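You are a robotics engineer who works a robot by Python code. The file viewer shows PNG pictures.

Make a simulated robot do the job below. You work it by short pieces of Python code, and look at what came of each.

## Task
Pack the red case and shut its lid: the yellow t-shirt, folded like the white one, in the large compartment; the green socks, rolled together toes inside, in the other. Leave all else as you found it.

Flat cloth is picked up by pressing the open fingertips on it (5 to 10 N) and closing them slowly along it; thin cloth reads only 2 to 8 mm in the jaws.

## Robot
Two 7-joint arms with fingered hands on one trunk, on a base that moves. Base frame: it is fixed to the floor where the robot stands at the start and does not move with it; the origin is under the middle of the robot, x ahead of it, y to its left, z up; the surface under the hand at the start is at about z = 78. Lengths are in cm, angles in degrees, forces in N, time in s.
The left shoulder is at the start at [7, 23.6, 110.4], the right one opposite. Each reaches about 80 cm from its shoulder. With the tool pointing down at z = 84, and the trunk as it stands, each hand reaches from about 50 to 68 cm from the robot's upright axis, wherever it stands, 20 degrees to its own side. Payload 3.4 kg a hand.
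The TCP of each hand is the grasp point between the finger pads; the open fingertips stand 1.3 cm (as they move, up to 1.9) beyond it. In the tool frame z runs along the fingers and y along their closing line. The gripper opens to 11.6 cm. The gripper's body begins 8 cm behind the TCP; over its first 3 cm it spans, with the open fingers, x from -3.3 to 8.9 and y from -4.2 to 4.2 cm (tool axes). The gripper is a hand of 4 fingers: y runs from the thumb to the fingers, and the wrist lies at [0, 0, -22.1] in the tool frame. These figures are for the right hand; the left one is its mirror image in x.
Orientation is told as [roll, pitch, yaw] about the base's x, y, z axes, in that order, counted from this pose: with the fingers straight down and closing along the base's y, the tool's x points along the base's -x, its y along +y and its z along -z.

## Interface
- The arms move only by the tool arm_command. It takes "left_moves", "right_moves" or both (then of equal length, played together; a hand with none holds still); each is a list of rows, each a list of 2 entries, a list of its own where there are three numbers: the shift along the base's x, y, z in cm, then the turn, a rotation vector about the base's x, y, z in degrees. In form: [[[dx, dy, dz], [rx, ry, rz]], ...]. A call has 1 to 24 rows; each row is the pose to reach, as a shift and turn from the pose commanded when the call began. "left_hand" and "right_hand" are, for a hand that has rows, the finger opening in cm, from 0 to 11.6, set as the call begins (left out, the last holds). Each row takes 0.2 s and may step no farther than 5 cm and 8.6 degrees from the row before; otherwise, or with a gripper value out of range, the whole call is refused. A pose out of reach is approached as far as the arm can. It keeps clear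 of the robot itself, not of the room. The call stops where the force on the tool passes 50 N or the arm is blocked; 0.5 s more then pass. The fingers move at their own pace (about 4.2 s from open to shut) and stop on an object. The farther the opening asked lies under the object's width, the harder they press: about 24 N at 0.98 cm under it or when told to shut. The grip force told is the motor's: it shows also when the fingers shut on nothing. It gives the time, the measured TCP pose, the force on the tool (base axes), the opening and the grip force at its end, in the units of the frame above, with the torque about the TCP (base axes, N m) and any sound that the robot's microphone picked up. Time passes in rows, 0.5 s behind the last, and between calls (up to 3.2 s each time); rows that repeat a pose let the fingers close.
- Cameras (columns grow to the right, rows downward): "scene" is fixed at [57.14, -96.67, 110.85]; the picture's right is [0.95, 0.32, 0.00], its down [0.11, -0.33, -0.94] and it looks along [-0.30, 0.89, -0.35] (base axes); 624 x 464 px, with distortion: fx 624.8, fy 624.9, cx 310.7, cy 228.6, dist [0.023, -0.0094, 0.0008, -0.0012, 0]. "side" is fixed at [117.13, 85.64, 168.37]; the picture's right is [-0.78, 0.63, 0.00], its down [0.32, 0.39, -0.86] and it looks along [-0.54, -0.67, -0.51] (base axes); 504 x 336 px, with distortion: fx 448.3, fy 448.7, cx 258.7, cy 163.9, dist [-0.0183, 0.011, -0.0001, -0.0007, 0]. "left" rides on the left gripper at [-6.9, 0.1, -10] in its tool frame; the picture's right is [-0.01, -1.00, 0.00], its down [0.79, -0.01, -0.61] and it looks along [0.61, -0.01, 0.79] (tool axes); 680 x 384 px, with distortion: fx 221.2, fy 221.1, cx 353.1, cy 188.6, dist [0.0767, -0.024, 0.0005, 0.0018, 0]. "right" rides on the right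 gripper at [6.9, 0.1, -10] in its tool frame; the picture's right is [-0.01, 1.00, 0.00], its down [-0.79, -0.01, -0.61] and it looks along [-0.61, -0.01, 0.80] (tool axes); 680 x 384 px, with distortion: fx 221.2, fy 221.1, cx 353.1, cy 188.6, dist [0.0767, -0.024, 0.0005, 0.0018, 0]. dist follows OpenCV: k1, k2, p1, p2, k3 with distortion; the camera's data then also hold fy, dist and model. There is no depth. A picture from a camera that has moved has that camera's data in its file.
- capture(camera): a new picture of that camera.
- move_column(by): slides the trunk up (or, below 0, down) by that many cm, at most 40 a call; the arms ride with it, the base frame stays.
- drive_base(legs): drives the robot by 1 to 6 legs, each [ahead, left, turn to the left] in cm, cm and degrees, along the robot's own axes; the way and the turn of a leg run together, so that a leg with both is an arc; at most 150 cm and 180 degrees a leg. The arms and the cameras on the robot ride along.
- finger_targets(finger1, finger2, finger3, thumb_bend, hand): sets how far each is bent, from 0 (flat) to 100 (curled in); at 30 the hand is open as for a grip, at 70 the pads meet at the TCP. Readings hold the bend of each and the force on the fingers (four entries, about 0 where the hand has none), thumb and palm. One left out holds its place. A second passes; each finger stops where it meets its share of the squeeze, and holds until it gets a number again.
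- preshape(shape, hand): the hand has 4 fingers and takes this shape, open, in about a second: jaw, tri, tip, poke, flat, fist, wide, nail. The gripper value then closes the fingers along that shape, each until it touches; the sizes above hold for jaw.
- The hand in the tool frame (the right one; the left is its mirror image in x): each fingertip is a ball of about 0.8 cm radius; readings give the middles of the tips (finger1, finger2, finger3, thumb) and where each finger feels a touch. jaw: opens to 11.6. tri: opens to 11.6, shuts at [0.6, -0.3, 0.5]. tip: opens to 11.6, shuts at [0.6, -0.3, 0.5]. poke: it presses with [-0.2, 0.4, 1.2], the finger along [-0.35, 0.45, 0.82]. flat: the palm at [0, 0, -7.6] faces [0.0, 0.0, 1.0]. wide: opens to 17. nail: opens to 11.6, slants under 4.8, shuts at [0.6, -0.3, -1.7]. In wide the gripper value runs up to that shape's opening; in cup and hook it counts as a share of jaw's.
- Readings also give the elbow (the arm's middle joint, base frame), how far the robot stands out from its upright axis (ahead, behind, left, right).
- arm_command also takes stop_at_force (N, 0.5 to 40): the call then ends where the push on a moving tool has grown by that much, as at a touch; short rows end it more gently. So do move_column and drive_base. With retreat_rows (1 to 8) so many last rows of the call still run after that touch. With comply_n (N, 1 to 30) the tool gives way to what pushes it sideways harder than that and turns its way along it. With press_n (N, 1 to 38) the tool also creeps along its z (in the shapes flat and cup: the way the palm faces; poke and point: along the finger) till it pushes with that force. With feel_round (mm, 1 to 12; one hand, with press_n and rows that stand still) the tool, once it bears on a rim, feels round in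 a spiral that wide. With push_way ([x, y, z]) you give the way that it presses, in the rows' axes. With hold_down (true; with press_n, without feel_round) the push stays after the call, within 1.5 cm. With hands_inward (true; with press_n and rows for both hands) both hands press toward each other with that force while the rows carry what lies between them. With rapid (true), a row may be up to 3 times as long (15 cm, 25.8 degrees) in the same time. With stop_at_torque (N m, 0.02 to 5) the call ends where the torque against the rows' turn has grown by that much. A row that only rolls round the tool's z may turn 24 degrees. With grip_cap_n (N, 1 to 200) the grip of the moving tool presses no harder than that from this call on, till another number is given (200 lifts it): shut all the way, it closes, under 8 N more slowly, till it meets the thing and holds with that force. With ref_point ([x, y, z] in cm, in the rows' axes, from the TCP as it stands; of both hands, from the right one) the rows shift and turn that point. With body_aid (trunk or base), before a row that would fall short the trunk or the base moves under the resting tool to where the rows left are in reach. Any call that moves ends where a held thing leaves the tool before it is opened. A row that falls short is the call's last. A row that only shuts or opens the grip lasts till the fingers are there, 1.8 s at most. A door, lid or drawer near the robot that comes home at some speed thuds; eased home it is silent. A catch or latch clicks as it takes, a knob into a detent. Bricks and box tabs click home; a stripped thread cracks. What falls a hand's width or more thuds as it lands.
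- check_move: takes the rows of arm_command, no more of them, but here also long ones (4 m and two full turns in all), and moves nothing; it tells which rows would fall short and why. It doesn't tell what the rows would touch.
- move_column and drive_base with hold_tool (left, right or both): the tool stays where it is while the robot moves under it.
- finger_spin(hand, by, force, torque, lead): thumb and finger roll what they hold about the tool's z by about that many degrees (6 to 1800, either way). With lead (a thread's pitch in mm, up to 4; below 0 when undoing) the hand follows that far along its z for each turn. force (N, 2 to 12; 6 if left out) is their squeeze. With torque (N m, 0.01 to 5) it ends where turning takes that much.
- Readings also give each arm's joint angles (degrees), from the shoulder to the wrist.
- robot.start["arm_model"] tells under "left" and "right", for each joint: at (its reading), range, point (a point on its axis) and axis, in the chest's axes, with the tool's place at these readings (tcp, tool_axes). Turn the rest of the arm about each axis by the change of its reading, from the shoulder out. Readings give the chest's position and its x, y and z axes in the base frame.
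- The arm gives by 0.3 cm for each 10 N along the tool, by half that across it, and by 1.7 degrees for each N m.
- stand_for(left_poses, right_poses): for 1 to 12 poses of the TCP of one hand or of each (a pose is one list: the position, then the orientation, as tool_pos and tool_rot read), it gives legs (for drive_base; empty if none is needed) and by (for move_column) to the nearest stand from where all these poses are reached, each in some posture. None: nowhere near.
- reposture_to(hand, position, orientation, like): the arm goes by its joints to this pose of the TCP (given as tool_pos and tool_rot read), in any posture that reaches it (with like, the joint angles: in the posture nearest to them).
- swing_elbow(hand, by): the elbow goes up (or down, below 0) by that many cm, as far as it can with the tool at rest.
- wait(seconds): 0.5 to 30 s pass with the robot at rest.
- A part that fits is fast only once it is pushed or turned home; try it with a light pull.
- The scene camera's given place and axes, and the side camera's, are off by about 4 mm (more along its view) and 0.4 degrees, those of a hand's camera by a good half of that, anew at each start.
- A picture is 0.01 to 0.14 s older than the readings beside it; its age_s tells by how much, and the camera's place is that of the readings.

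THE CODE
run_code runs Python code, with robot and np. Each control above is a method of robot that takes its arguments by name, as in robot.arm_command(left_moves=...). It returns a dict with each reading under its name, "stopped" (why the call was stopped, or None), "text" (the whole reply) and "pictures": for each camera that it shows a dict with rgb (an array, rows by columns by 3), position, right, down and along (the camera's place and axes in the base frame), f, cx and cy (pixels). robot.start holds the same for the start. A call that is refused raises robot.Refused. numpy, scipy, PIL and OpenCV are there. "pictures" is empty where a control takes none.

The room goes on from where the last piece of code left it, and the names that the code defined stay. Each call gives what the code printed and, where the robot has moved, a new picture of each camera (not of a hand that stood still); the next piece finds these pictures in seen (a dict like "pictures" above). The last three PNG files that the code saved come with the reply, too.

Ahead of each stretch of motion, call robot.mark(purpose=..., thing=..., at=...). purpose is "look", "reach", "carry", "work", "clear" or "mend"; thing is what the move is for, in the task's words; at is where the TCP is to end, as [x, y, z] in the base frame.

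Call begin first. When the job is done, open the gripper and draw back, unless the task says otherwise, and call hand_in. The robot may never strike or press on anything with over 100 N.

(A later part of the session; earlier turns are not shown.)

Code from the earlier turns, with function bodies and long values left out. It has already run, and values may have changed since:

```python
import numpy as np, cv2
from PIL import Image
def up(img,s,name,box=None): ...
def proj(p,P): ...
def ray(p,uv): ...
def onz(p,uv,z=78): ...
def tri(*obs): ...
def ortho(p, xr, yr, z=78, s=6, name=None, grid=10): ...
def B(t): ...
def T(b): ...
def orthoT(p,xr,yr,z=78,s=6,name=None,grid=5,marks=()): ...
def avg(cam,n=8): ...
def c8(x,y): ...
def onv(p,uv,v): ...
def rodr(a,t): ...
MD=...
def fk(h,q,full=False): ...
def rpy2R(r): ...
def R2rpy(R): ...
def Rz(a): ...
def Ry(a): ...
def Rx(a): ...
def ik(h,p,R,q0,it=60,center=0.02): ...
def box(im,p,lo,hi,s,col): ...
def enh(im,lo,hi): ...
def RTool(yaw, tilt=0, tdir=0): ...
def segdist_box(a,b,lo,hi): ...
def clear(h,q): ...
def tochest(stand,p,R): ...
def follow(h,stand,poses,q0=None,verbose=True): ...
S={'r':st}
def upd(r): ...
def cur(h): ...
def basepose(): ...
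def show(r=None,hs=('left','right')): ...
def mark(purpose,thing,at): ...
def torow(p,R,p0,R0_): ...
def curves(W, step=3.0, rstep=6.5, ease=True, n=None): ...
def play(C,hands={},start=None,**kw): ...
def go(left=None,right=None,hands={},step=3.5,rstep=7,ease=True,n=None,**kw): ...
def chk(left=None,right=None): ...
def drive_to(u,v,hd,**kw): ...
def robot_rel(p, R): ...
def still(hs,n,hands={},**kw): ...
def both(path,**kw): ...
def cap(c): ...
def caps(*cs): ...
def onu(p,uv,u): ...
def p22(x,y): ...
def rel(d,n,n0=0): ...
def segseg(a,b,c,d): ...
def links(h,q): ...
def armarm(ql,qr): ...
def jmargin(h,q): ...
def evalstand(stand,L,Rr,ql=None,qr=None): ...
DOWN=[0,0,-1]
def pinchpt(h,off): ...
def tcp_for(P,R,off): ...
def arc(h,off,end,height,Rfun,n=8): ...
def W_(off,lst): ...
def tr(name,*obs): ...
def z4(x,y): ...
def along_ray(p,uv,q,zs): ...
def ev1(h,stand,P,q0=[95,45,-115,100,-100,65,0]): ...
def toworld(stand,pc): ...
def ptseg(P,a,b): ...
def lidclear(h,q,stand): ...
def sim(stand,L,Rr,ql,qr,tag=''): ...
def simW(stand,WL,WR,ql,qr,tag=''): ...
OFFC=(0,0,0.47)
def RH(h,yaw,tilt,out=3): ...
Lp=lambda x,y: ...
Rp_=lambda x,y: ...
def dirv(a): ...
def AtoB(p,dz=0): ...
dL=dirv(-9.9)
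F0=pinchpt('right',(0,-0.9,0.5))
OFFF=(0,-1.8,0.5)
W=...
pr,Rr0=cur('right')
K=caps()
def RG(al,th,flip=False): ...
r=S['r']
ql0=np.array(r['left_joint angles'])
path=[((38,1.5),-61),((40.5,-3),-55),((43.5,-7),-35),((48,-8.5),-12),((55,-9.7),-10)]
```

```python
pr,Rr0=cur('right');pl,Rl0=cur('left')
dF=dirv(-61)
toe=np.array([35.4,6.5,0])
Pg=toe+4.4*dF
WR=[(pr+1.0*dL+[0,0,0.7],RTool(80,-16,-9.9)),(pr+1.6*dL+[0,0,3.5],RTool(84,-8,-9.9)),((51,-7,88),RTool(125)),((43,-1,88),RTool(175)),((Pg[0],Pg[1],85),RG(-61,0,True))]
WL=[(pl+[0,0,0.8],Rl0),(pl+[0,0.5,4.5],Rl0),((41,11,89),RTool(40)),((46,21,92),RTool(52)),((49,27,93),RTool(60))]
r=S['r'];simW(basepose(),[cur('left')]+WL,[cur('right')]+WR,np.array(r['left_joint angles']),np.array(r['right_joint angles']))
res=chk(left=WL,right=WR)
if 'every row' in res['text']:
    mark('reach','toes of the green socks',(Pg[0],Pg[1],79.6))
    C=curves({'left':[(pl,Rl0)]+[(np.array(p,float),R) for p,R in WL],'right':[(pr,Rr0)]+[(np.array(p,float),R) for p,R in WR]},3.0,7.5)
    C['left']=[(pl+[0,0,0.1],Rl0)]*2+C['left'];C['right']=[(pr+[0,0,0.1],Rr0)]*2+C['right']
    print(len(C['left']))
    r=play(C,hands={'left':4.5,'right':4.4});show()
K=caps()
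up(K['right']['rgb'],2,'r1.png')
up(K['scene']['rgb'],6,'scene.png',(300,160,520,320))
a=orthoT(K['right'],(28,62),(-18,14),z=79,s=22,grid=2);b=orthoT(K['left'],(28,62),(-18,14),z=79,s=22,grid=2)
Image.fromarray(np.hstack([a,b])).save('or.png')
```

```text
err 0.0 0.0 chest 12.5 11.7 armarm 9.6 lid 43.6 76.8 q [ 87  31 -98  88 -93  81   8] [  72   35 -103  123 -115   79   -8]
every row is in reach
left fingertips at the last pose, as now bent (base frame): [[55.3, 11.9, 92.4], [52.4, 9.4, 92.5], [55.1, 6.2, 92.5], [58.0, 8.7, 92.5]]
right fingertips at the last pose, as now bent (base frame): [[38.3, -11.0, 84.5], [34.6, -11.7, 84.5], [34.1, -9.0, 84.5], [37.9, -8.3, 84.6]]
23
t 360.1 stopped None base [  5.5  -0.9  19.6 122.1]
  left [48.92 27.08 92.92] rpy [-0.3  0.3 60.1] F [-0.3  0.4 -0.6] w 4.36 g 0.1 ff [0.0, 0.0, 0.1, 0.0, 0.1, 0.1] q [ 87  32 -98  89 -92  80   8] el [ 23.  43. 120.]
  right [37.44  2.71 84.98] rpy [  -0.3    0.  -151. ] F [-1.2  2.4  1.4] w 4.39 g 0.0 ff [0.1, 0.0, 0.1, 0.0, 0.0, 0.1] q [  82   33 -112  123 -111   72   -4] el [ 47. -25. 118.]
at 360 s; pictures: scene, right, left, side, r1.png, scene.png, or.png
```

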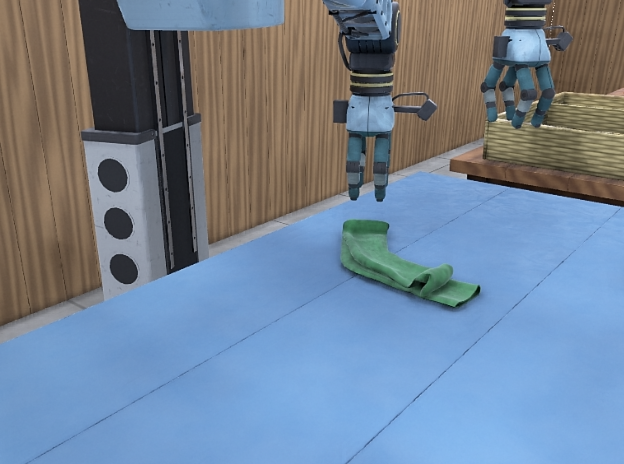

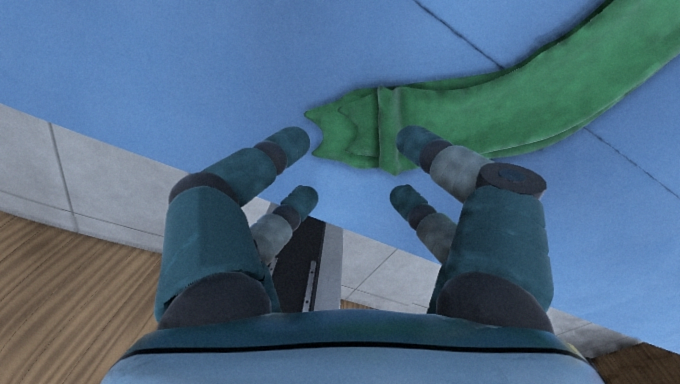

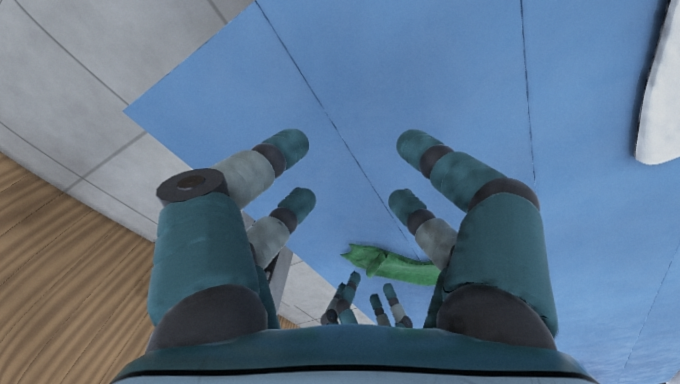

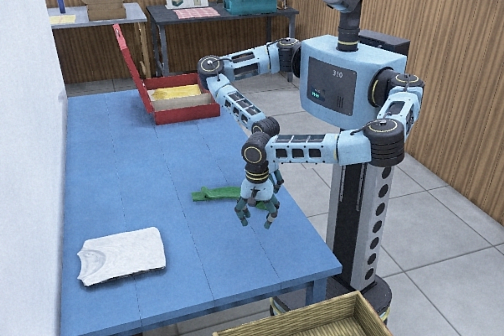

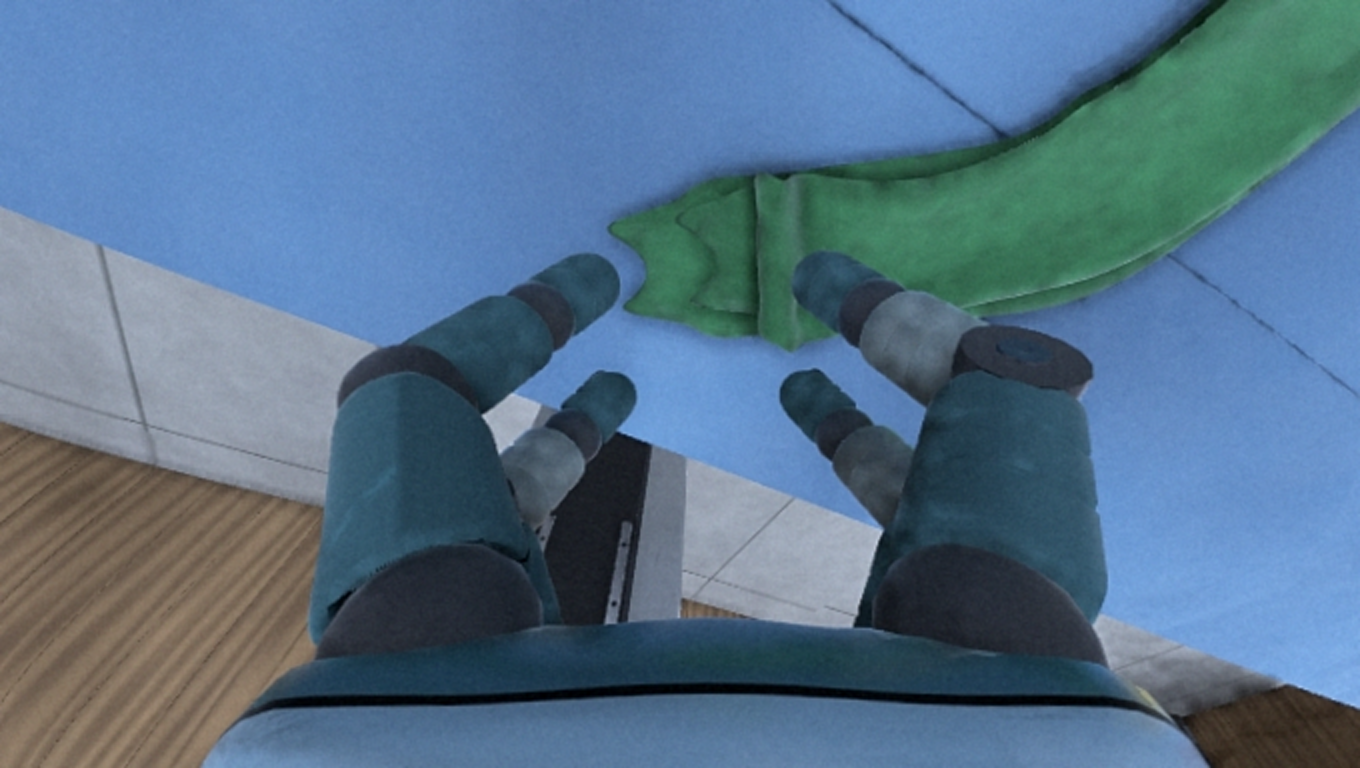

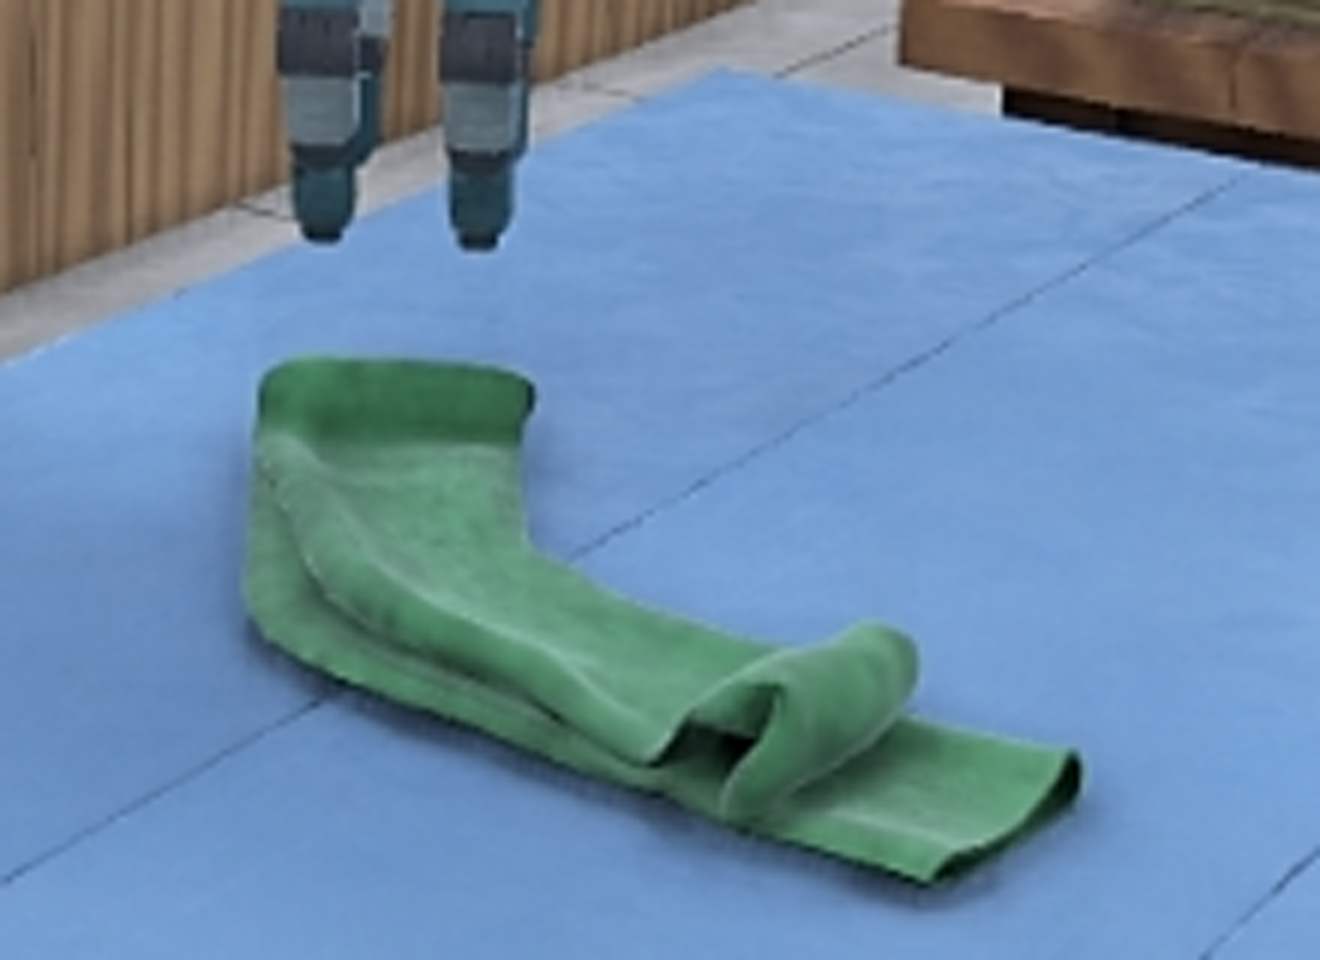

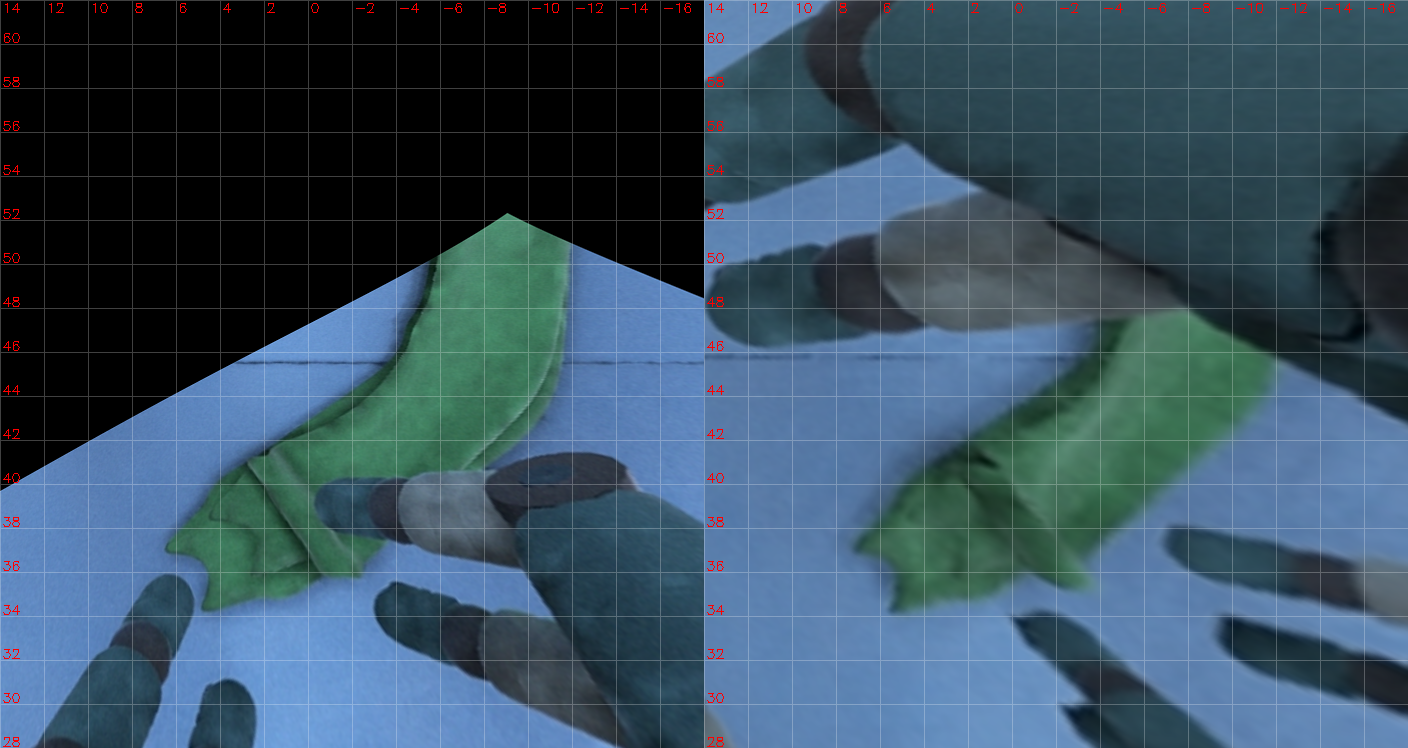

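```python
al=-57;d=dirv(al)
Pg=np.array([35.7,5.65,0])+4.45*d
r=go(right=[((Pg[0],Pg[1],80.1),RG(al,0,True))],hands={'right':4.5},n=5)
a=rel((0,0,-0.3),2)
r=upd(robot.arm_command(right_moves=a+[a[-1]]*4,press_n=7,push_way=DOWN));show(hs=('right',))
K1=caps('right')
a=rel(1.0*d,7,1)
r=upd(robot.arm_command(right_moves=a+[a[-1]],right_hand=0.0,press_n=6,push_way=DOWN));show(hs=('right',))
K=caps()
Image.fromarray(np.hstack([cv2.resize(k['right']['rgb'][80:260,250:460],None,fx=3.6,fy=3.6,interpolation=cv2.INTER_CUBIC) for k in (K1,K)])).save('hands.png')
up(K['left']['rgb'],8,'l1.png',(300,200,460,320))
```

```text
t 362.9 stopped None base [  5.5  -0.9  19.6 122. ]
  right [38.14  1.95 79.64] rpy [ 2.000e-01  1.000e-01 -1.473e+02] F [-1.6  2.5  4.1] w 4.51 g 0.1 ff [0.0, 0.0, 0.0, 0.0, 0.1, 0.0] q [  78   31 -117  117 -117   66   -9] el [ 46. -24. 115.]
t 367.1 stopped None base [  5.5  -0.9  19.6 122. ]
  right [38.68  1.14 79.58] rpy [ 2.000e-01  1.000e-01 -1.472e+02] F [-2.2  3.7  5.7] w 0.0 g 23.7 ff [0.0, 0.0, 0.0, 0.0, 0.1, 0.0] q [  78   33 -118  117 -117   66  -10] el [ 46. -25. 116.]
at 367 s; pictures: scene, right, side, hands.png, l1.png
```

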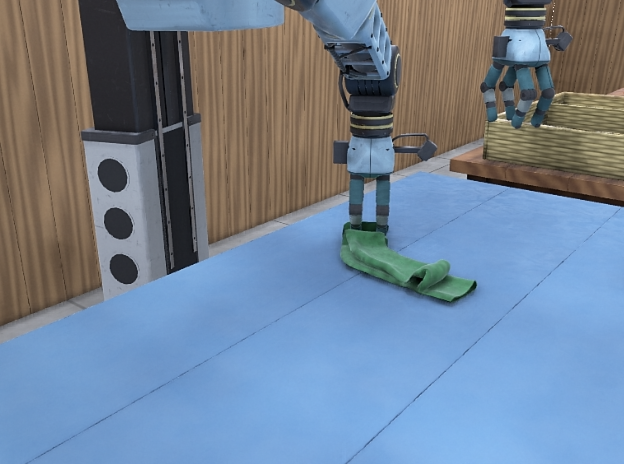

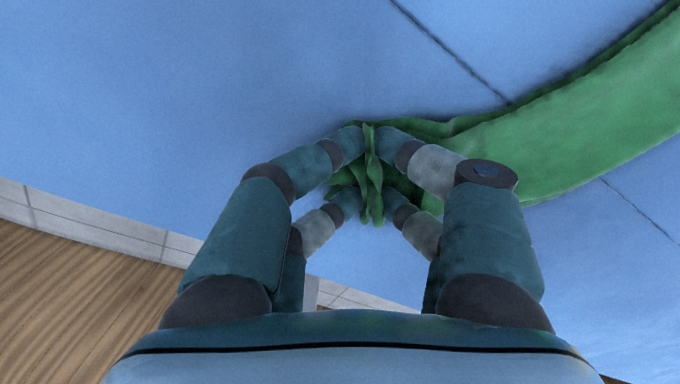

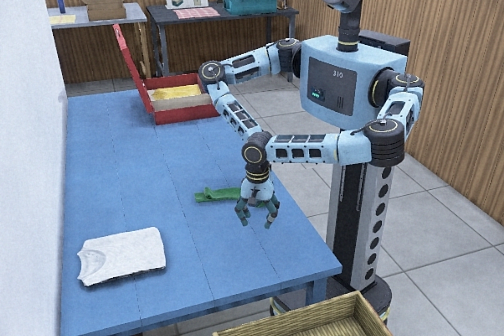

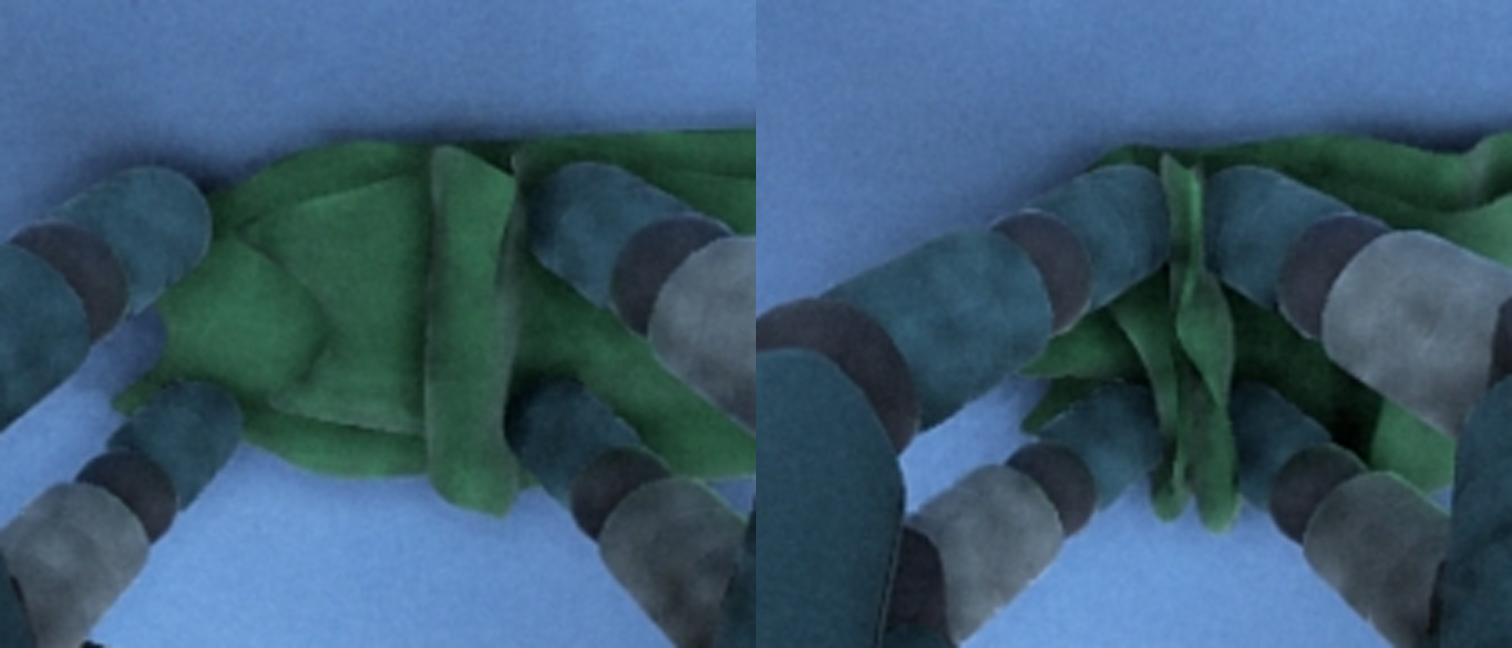

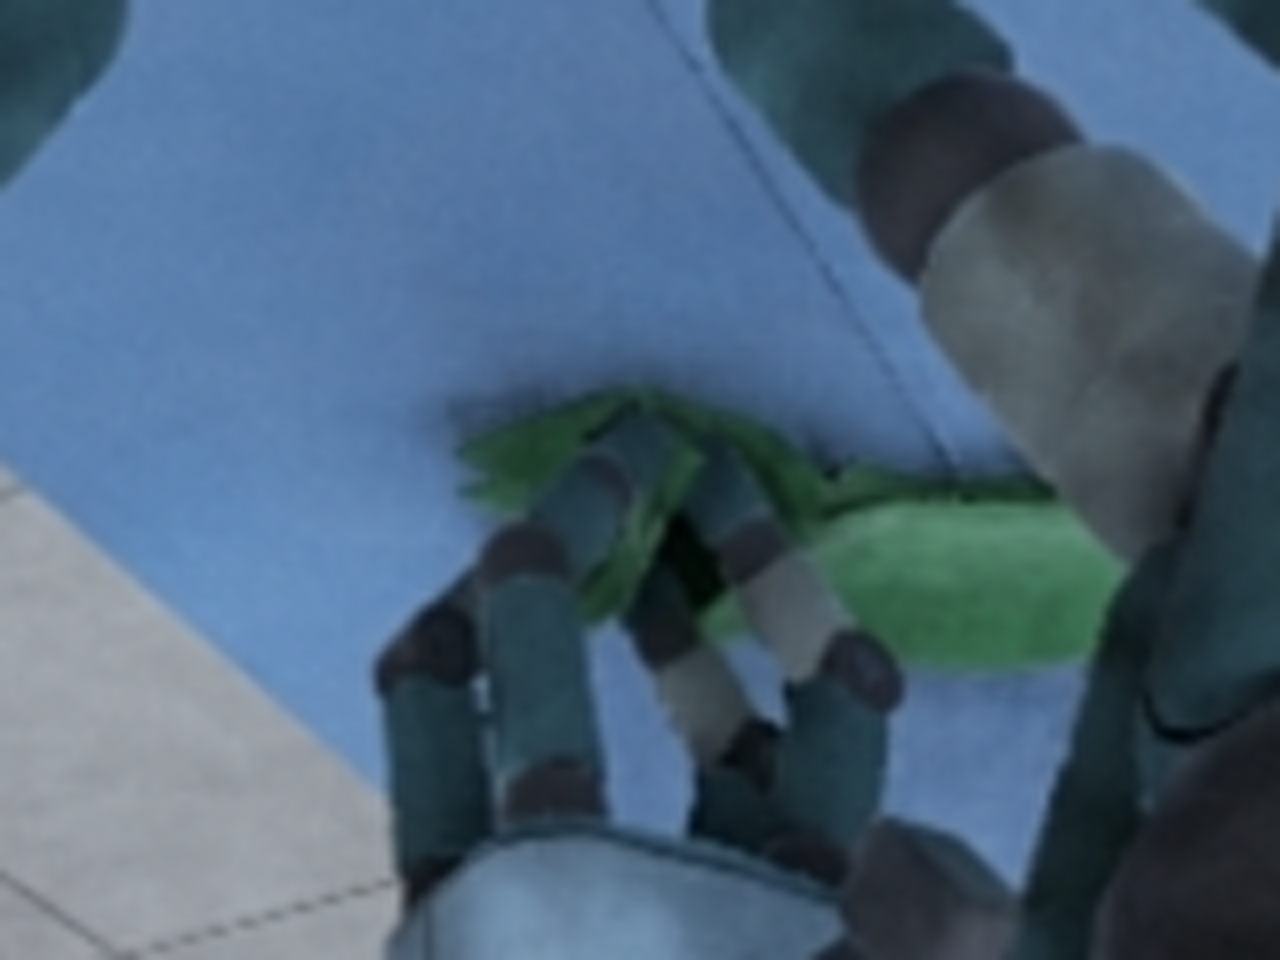

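```python
P0=pinchpt('right',OFFC)
W=W_(OFFC,[(P0+[0,0,1.6]+0.2*d,RG(al,10,True)),(P0+[0,0,3.4]+1.2*d,RG(al,30,True))])
mark('work','green socks, rolling',W[-1][0])
r=go(right=W,step=1.2);show(hs=('right',))
K=caps()
up(K['right']['rgb'],5,'r1.png',(230,70,480,260))
up(K['left']['rgb'],8,'l1.png',(300,200,460,320))
up(K['side']['rgb'],12,'side.png',(185,165,295,235))
```

```text
t 369.2 stopped None base [  5.5  -0.9  19.6 122. ]
  right [39.51 -0.11 82.75] rpy [-3.010e+01  1.000e-01 -1.468e+02] F [-0.7  2.6  0.3] w 0.0 g 24.4 ff [0.0, 0.0, 0.0, 0.0, 0.1, 0.1] q [  75   58 -113  119  -91   41  -50] el [ 42. -36. 117.]
at 369 s; pictures: scene, right, side, r1.png, l1.png, side.png
```

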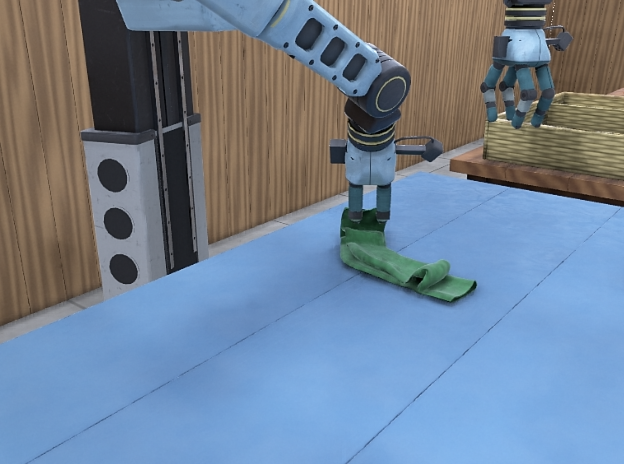

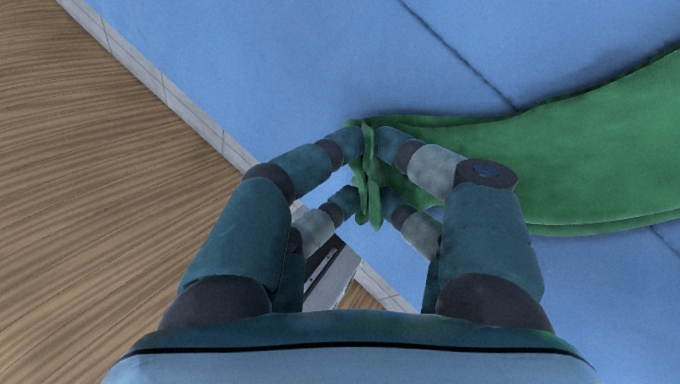

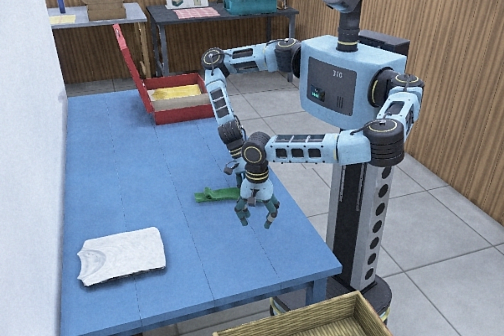

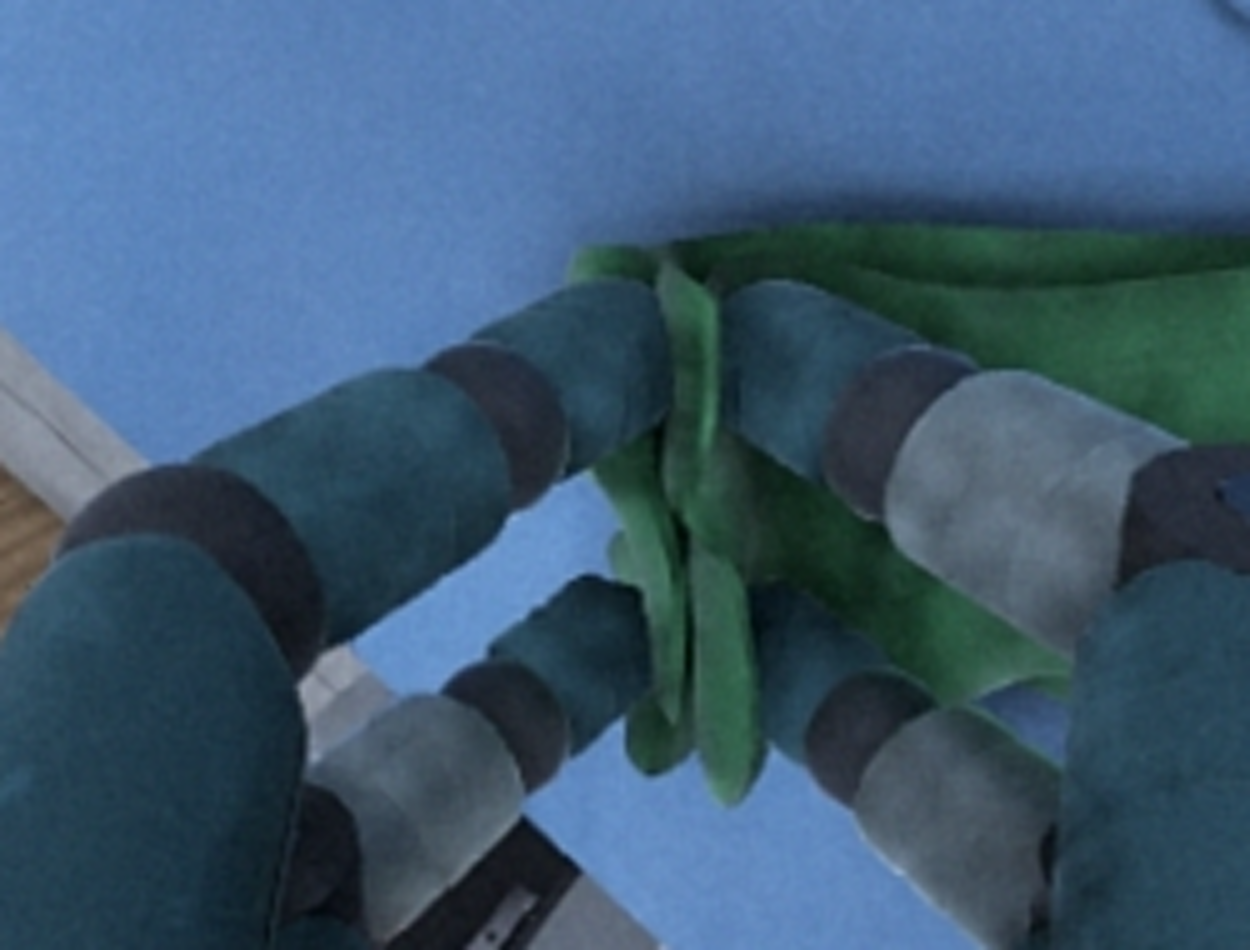

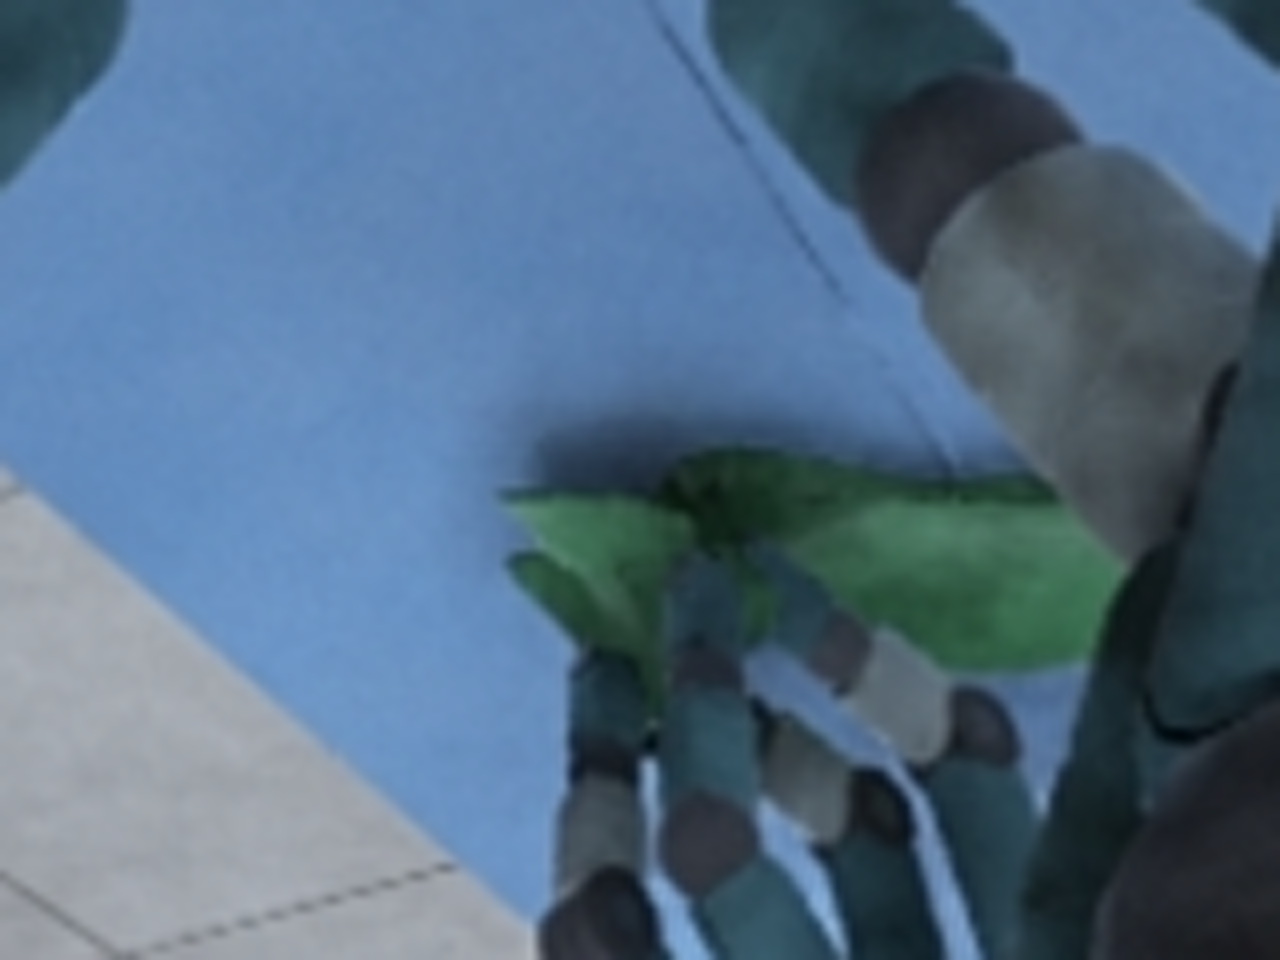

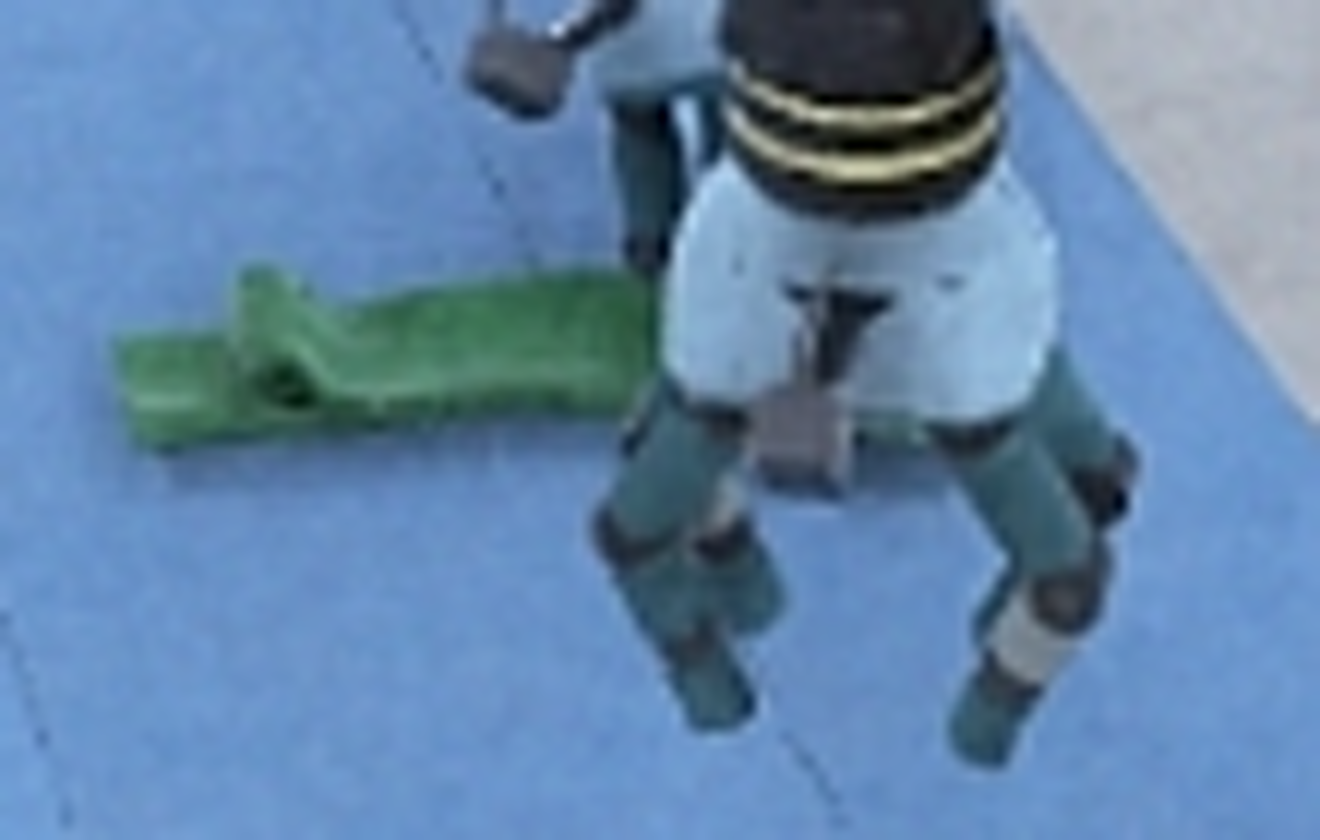

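```python
K=caps('scene','side','left','right')
show(hs=('left','right'))
up(K['scene'],4,'a.png',(300,160,520,320))
up(K['left'],2,'b.png')
up(K['right'],2,'c.png')
import inspect
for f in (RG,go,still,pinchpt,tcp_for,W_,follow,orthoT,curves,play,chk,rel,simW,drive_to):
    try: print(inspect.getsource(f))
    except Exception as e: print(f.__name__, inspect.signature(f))
```

```text
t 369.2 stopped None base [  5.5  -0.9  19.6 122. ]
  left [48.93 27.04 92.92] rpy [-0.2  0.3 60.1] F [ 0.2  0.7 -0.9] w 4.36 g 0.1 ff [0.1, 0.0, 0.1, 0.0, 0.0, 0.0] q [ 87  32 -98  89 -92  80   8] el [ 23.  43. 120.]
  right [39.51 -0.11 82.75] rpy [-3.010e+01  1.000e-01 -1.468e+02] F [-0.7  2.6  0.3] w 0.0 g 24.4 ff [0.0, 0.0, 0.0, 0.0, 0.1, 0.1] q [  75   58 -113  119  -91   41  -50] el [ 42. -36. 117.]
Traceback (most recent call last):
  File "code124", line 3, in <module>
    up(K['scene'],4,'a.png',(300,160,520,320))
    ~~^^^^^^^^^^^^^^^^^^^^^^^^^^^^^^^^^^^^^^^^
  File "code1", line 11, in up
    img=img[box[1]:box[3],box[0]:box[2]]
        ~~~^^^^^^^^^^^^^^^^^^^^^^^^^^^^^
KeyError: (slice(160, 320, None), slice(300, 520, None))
at 369 s; pictures: none, as the robot has not moved
```

```python
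up(K['scene']['rgb'],4,'a.png',(300,160,520,320))
up(K['left']['rgb'],2,'b.png')
up(K['right']['rgb'],2,'c.png')
```

```text
at 369 s; pictures: a.png, b.png, c.png
```

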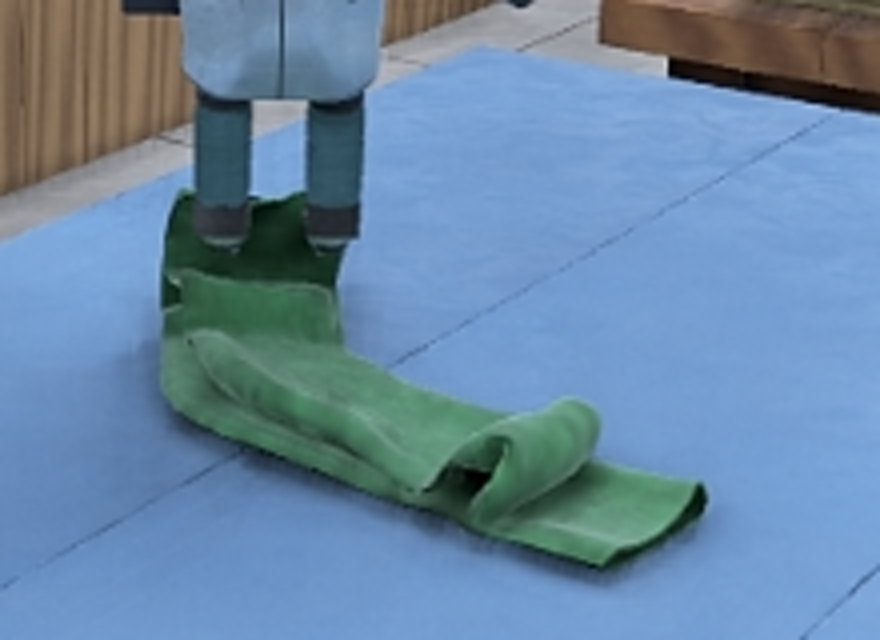

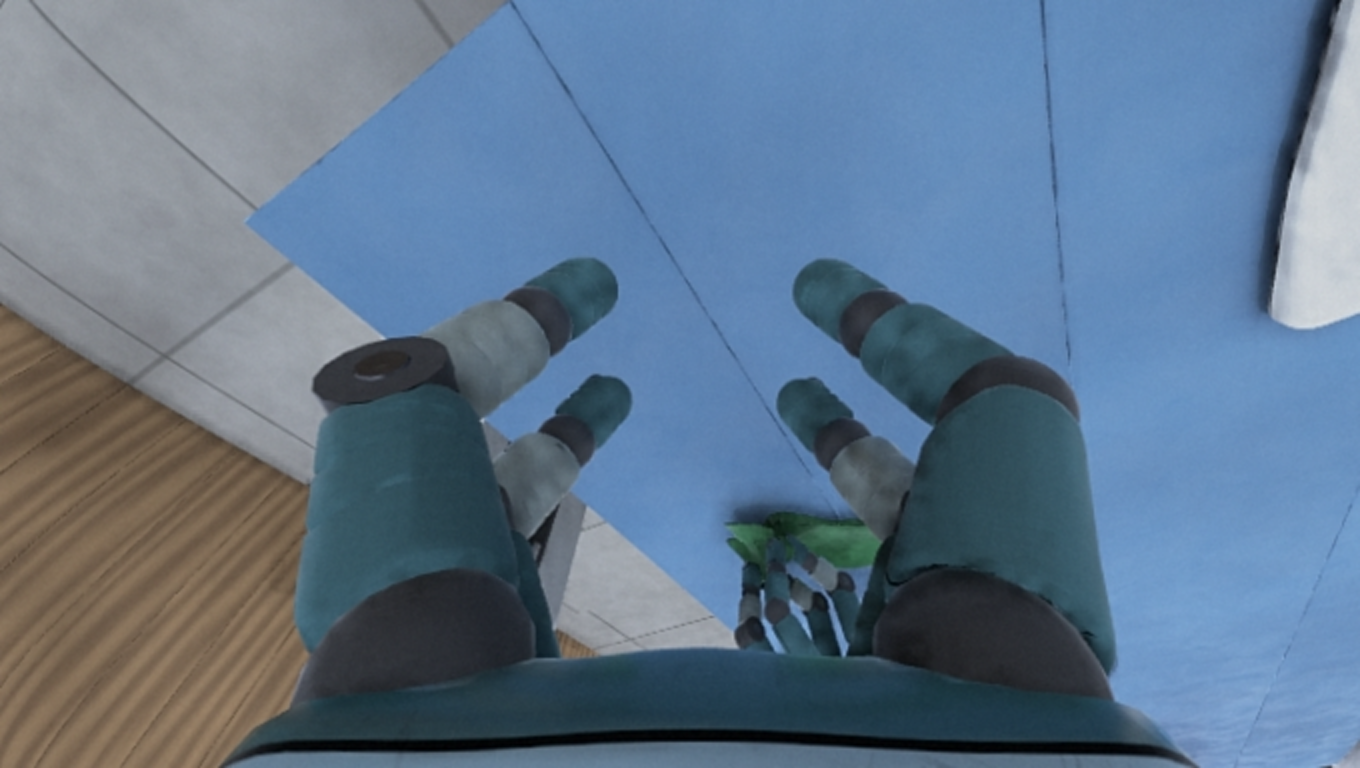

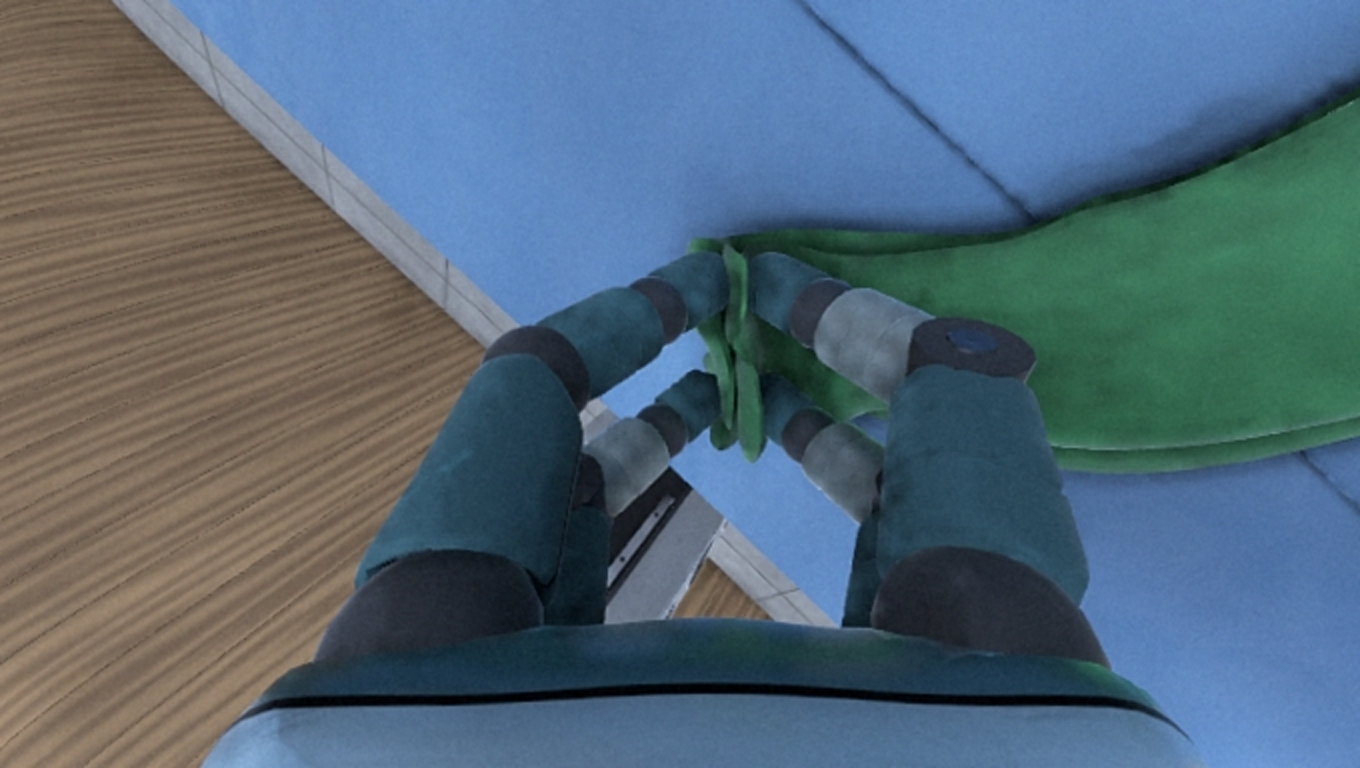

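```python
up(K['left']['rgb'][::-1,::-1].copy(),10,'a.png',(220,50,330,140))
print(proj(K['side'],B(np.array([[39,0,80],[59,-11,79]]))))
up(K['side']['rgb'],2,'b.png')
print(S['r'].keys())
```

```text
[[259.30054891 198.48589396]
 [195.479233   194.8058618 ]]
dict_keys(['stopped', 'text', 't', 'left_tool_pos', 'left_tool_rot', 'left_contact_force', 'left_wrist_torque', 'left_gripper_width', 'left_grasp_force', 'left_shape', 'left_bend', 'left_finger forces', 'left_fingertips', 'left_joint angles', 'left_elbow', 'right_tool_pos', 'right_tool_rot', 'right_contact_force', 'right_wrist_torque', 'right_gripper_width', 'right_grasp_force', 'right_shape', 'right_bend', 'right_finger forces', 'right_fingertips', 'right_joint angles', 'right_elbow', "right joints allow a turn about the tool's z of", 'trunk travel left (down, up)', 'robot x, y, heading', 'stands out', 'chest position', 'chest axes', 'stops so far', 'pictures'])
at 369 s; pictures: a.png, b.png
```

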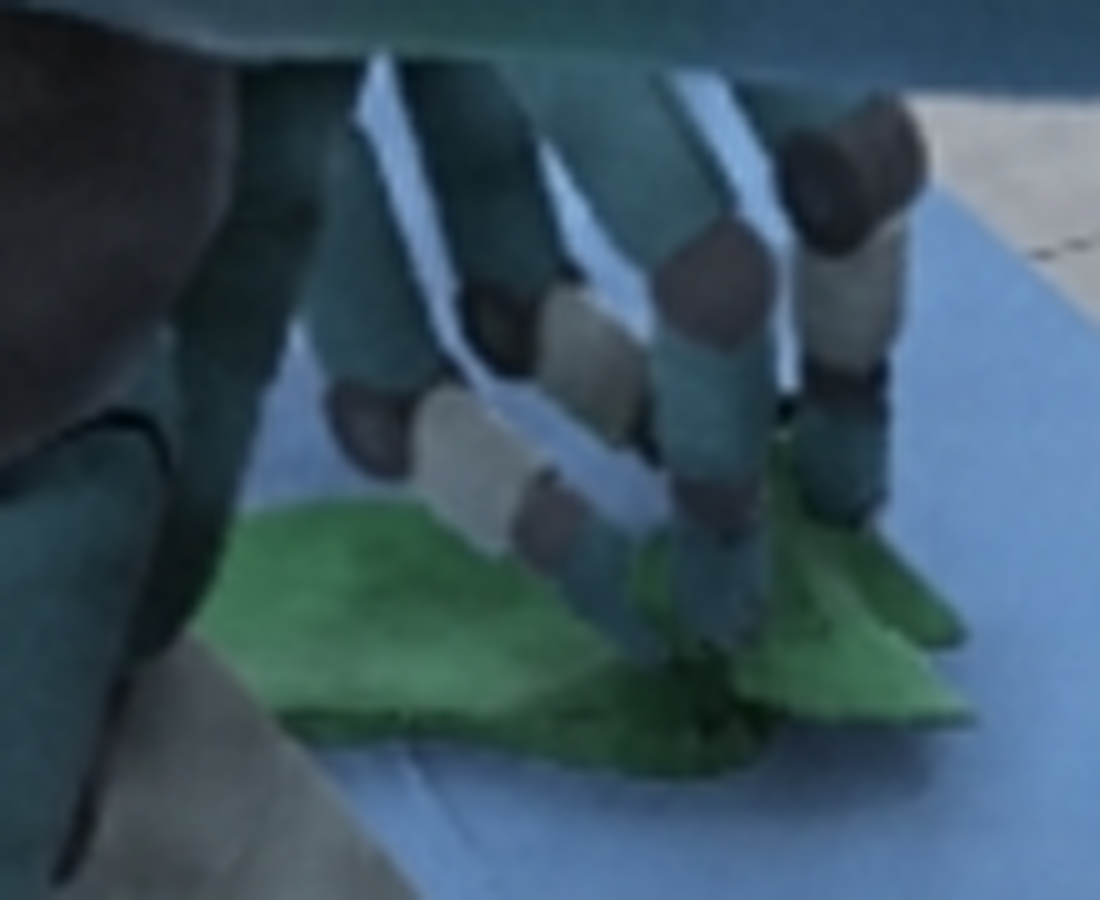

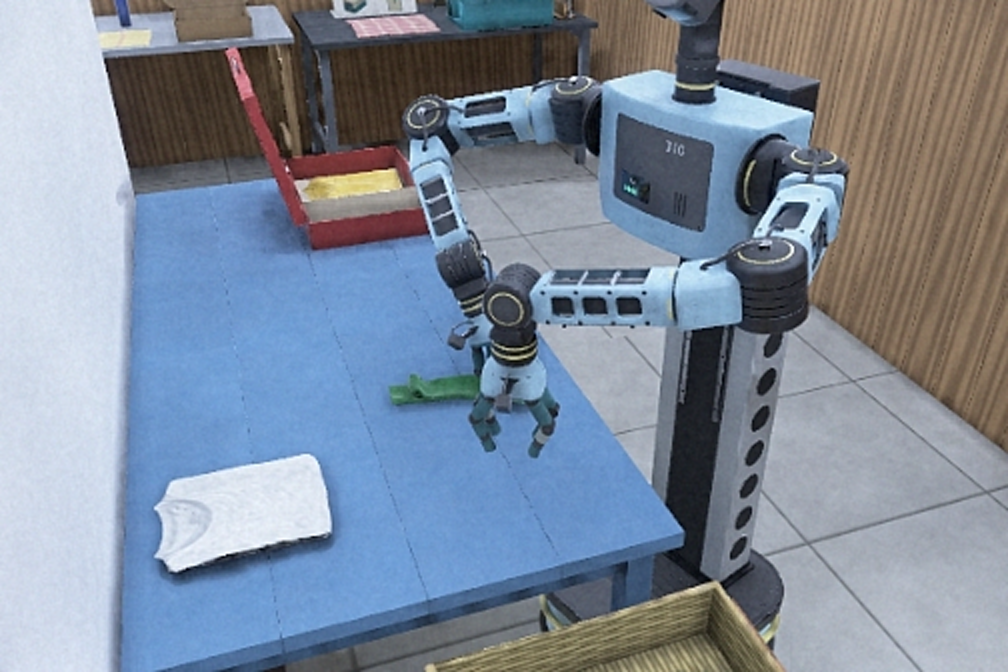

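```python
up(K['scene']['rgb'],10,'a.png',(330,195,410,275))
def sz(p): 
    p=np.array(p);n=np.array([-d[1],d[0],0]);return np.round([(p-P0)@d,(p-P0)@n,p[2]],1)
for nm,l,s in (('near tail',(361.5,261.5),(376.2,208.7)),('far tail',(362.3,269.5),(346.2,208))):
    X=tr(nm,(K['left'],l),(K['scene'],s));print(sz(X))
print(sz(pinchpt('right',OFFC)), S['r']['right_fingertips'])
up(K['right']['rgb'],8,'c.png',(320,100,450,245))
```

```text
near tail [38.1  4.5 81. ] [0.28, 0.28]
[-3.2  1.4 81. ]
far tail [35.8  1.  80.7] [0.7, 0.7]
[-1.5 -2.5 80.7]
[ 1.3  0.  82.3] [[1.89, 1.53, 0.41], [-1.85, 1.8, 0.3], [-1.9, -0.15, 0.45], [1.96, -0.04, 0.4]]
at 369 s; pictures: a.png, c.png
```

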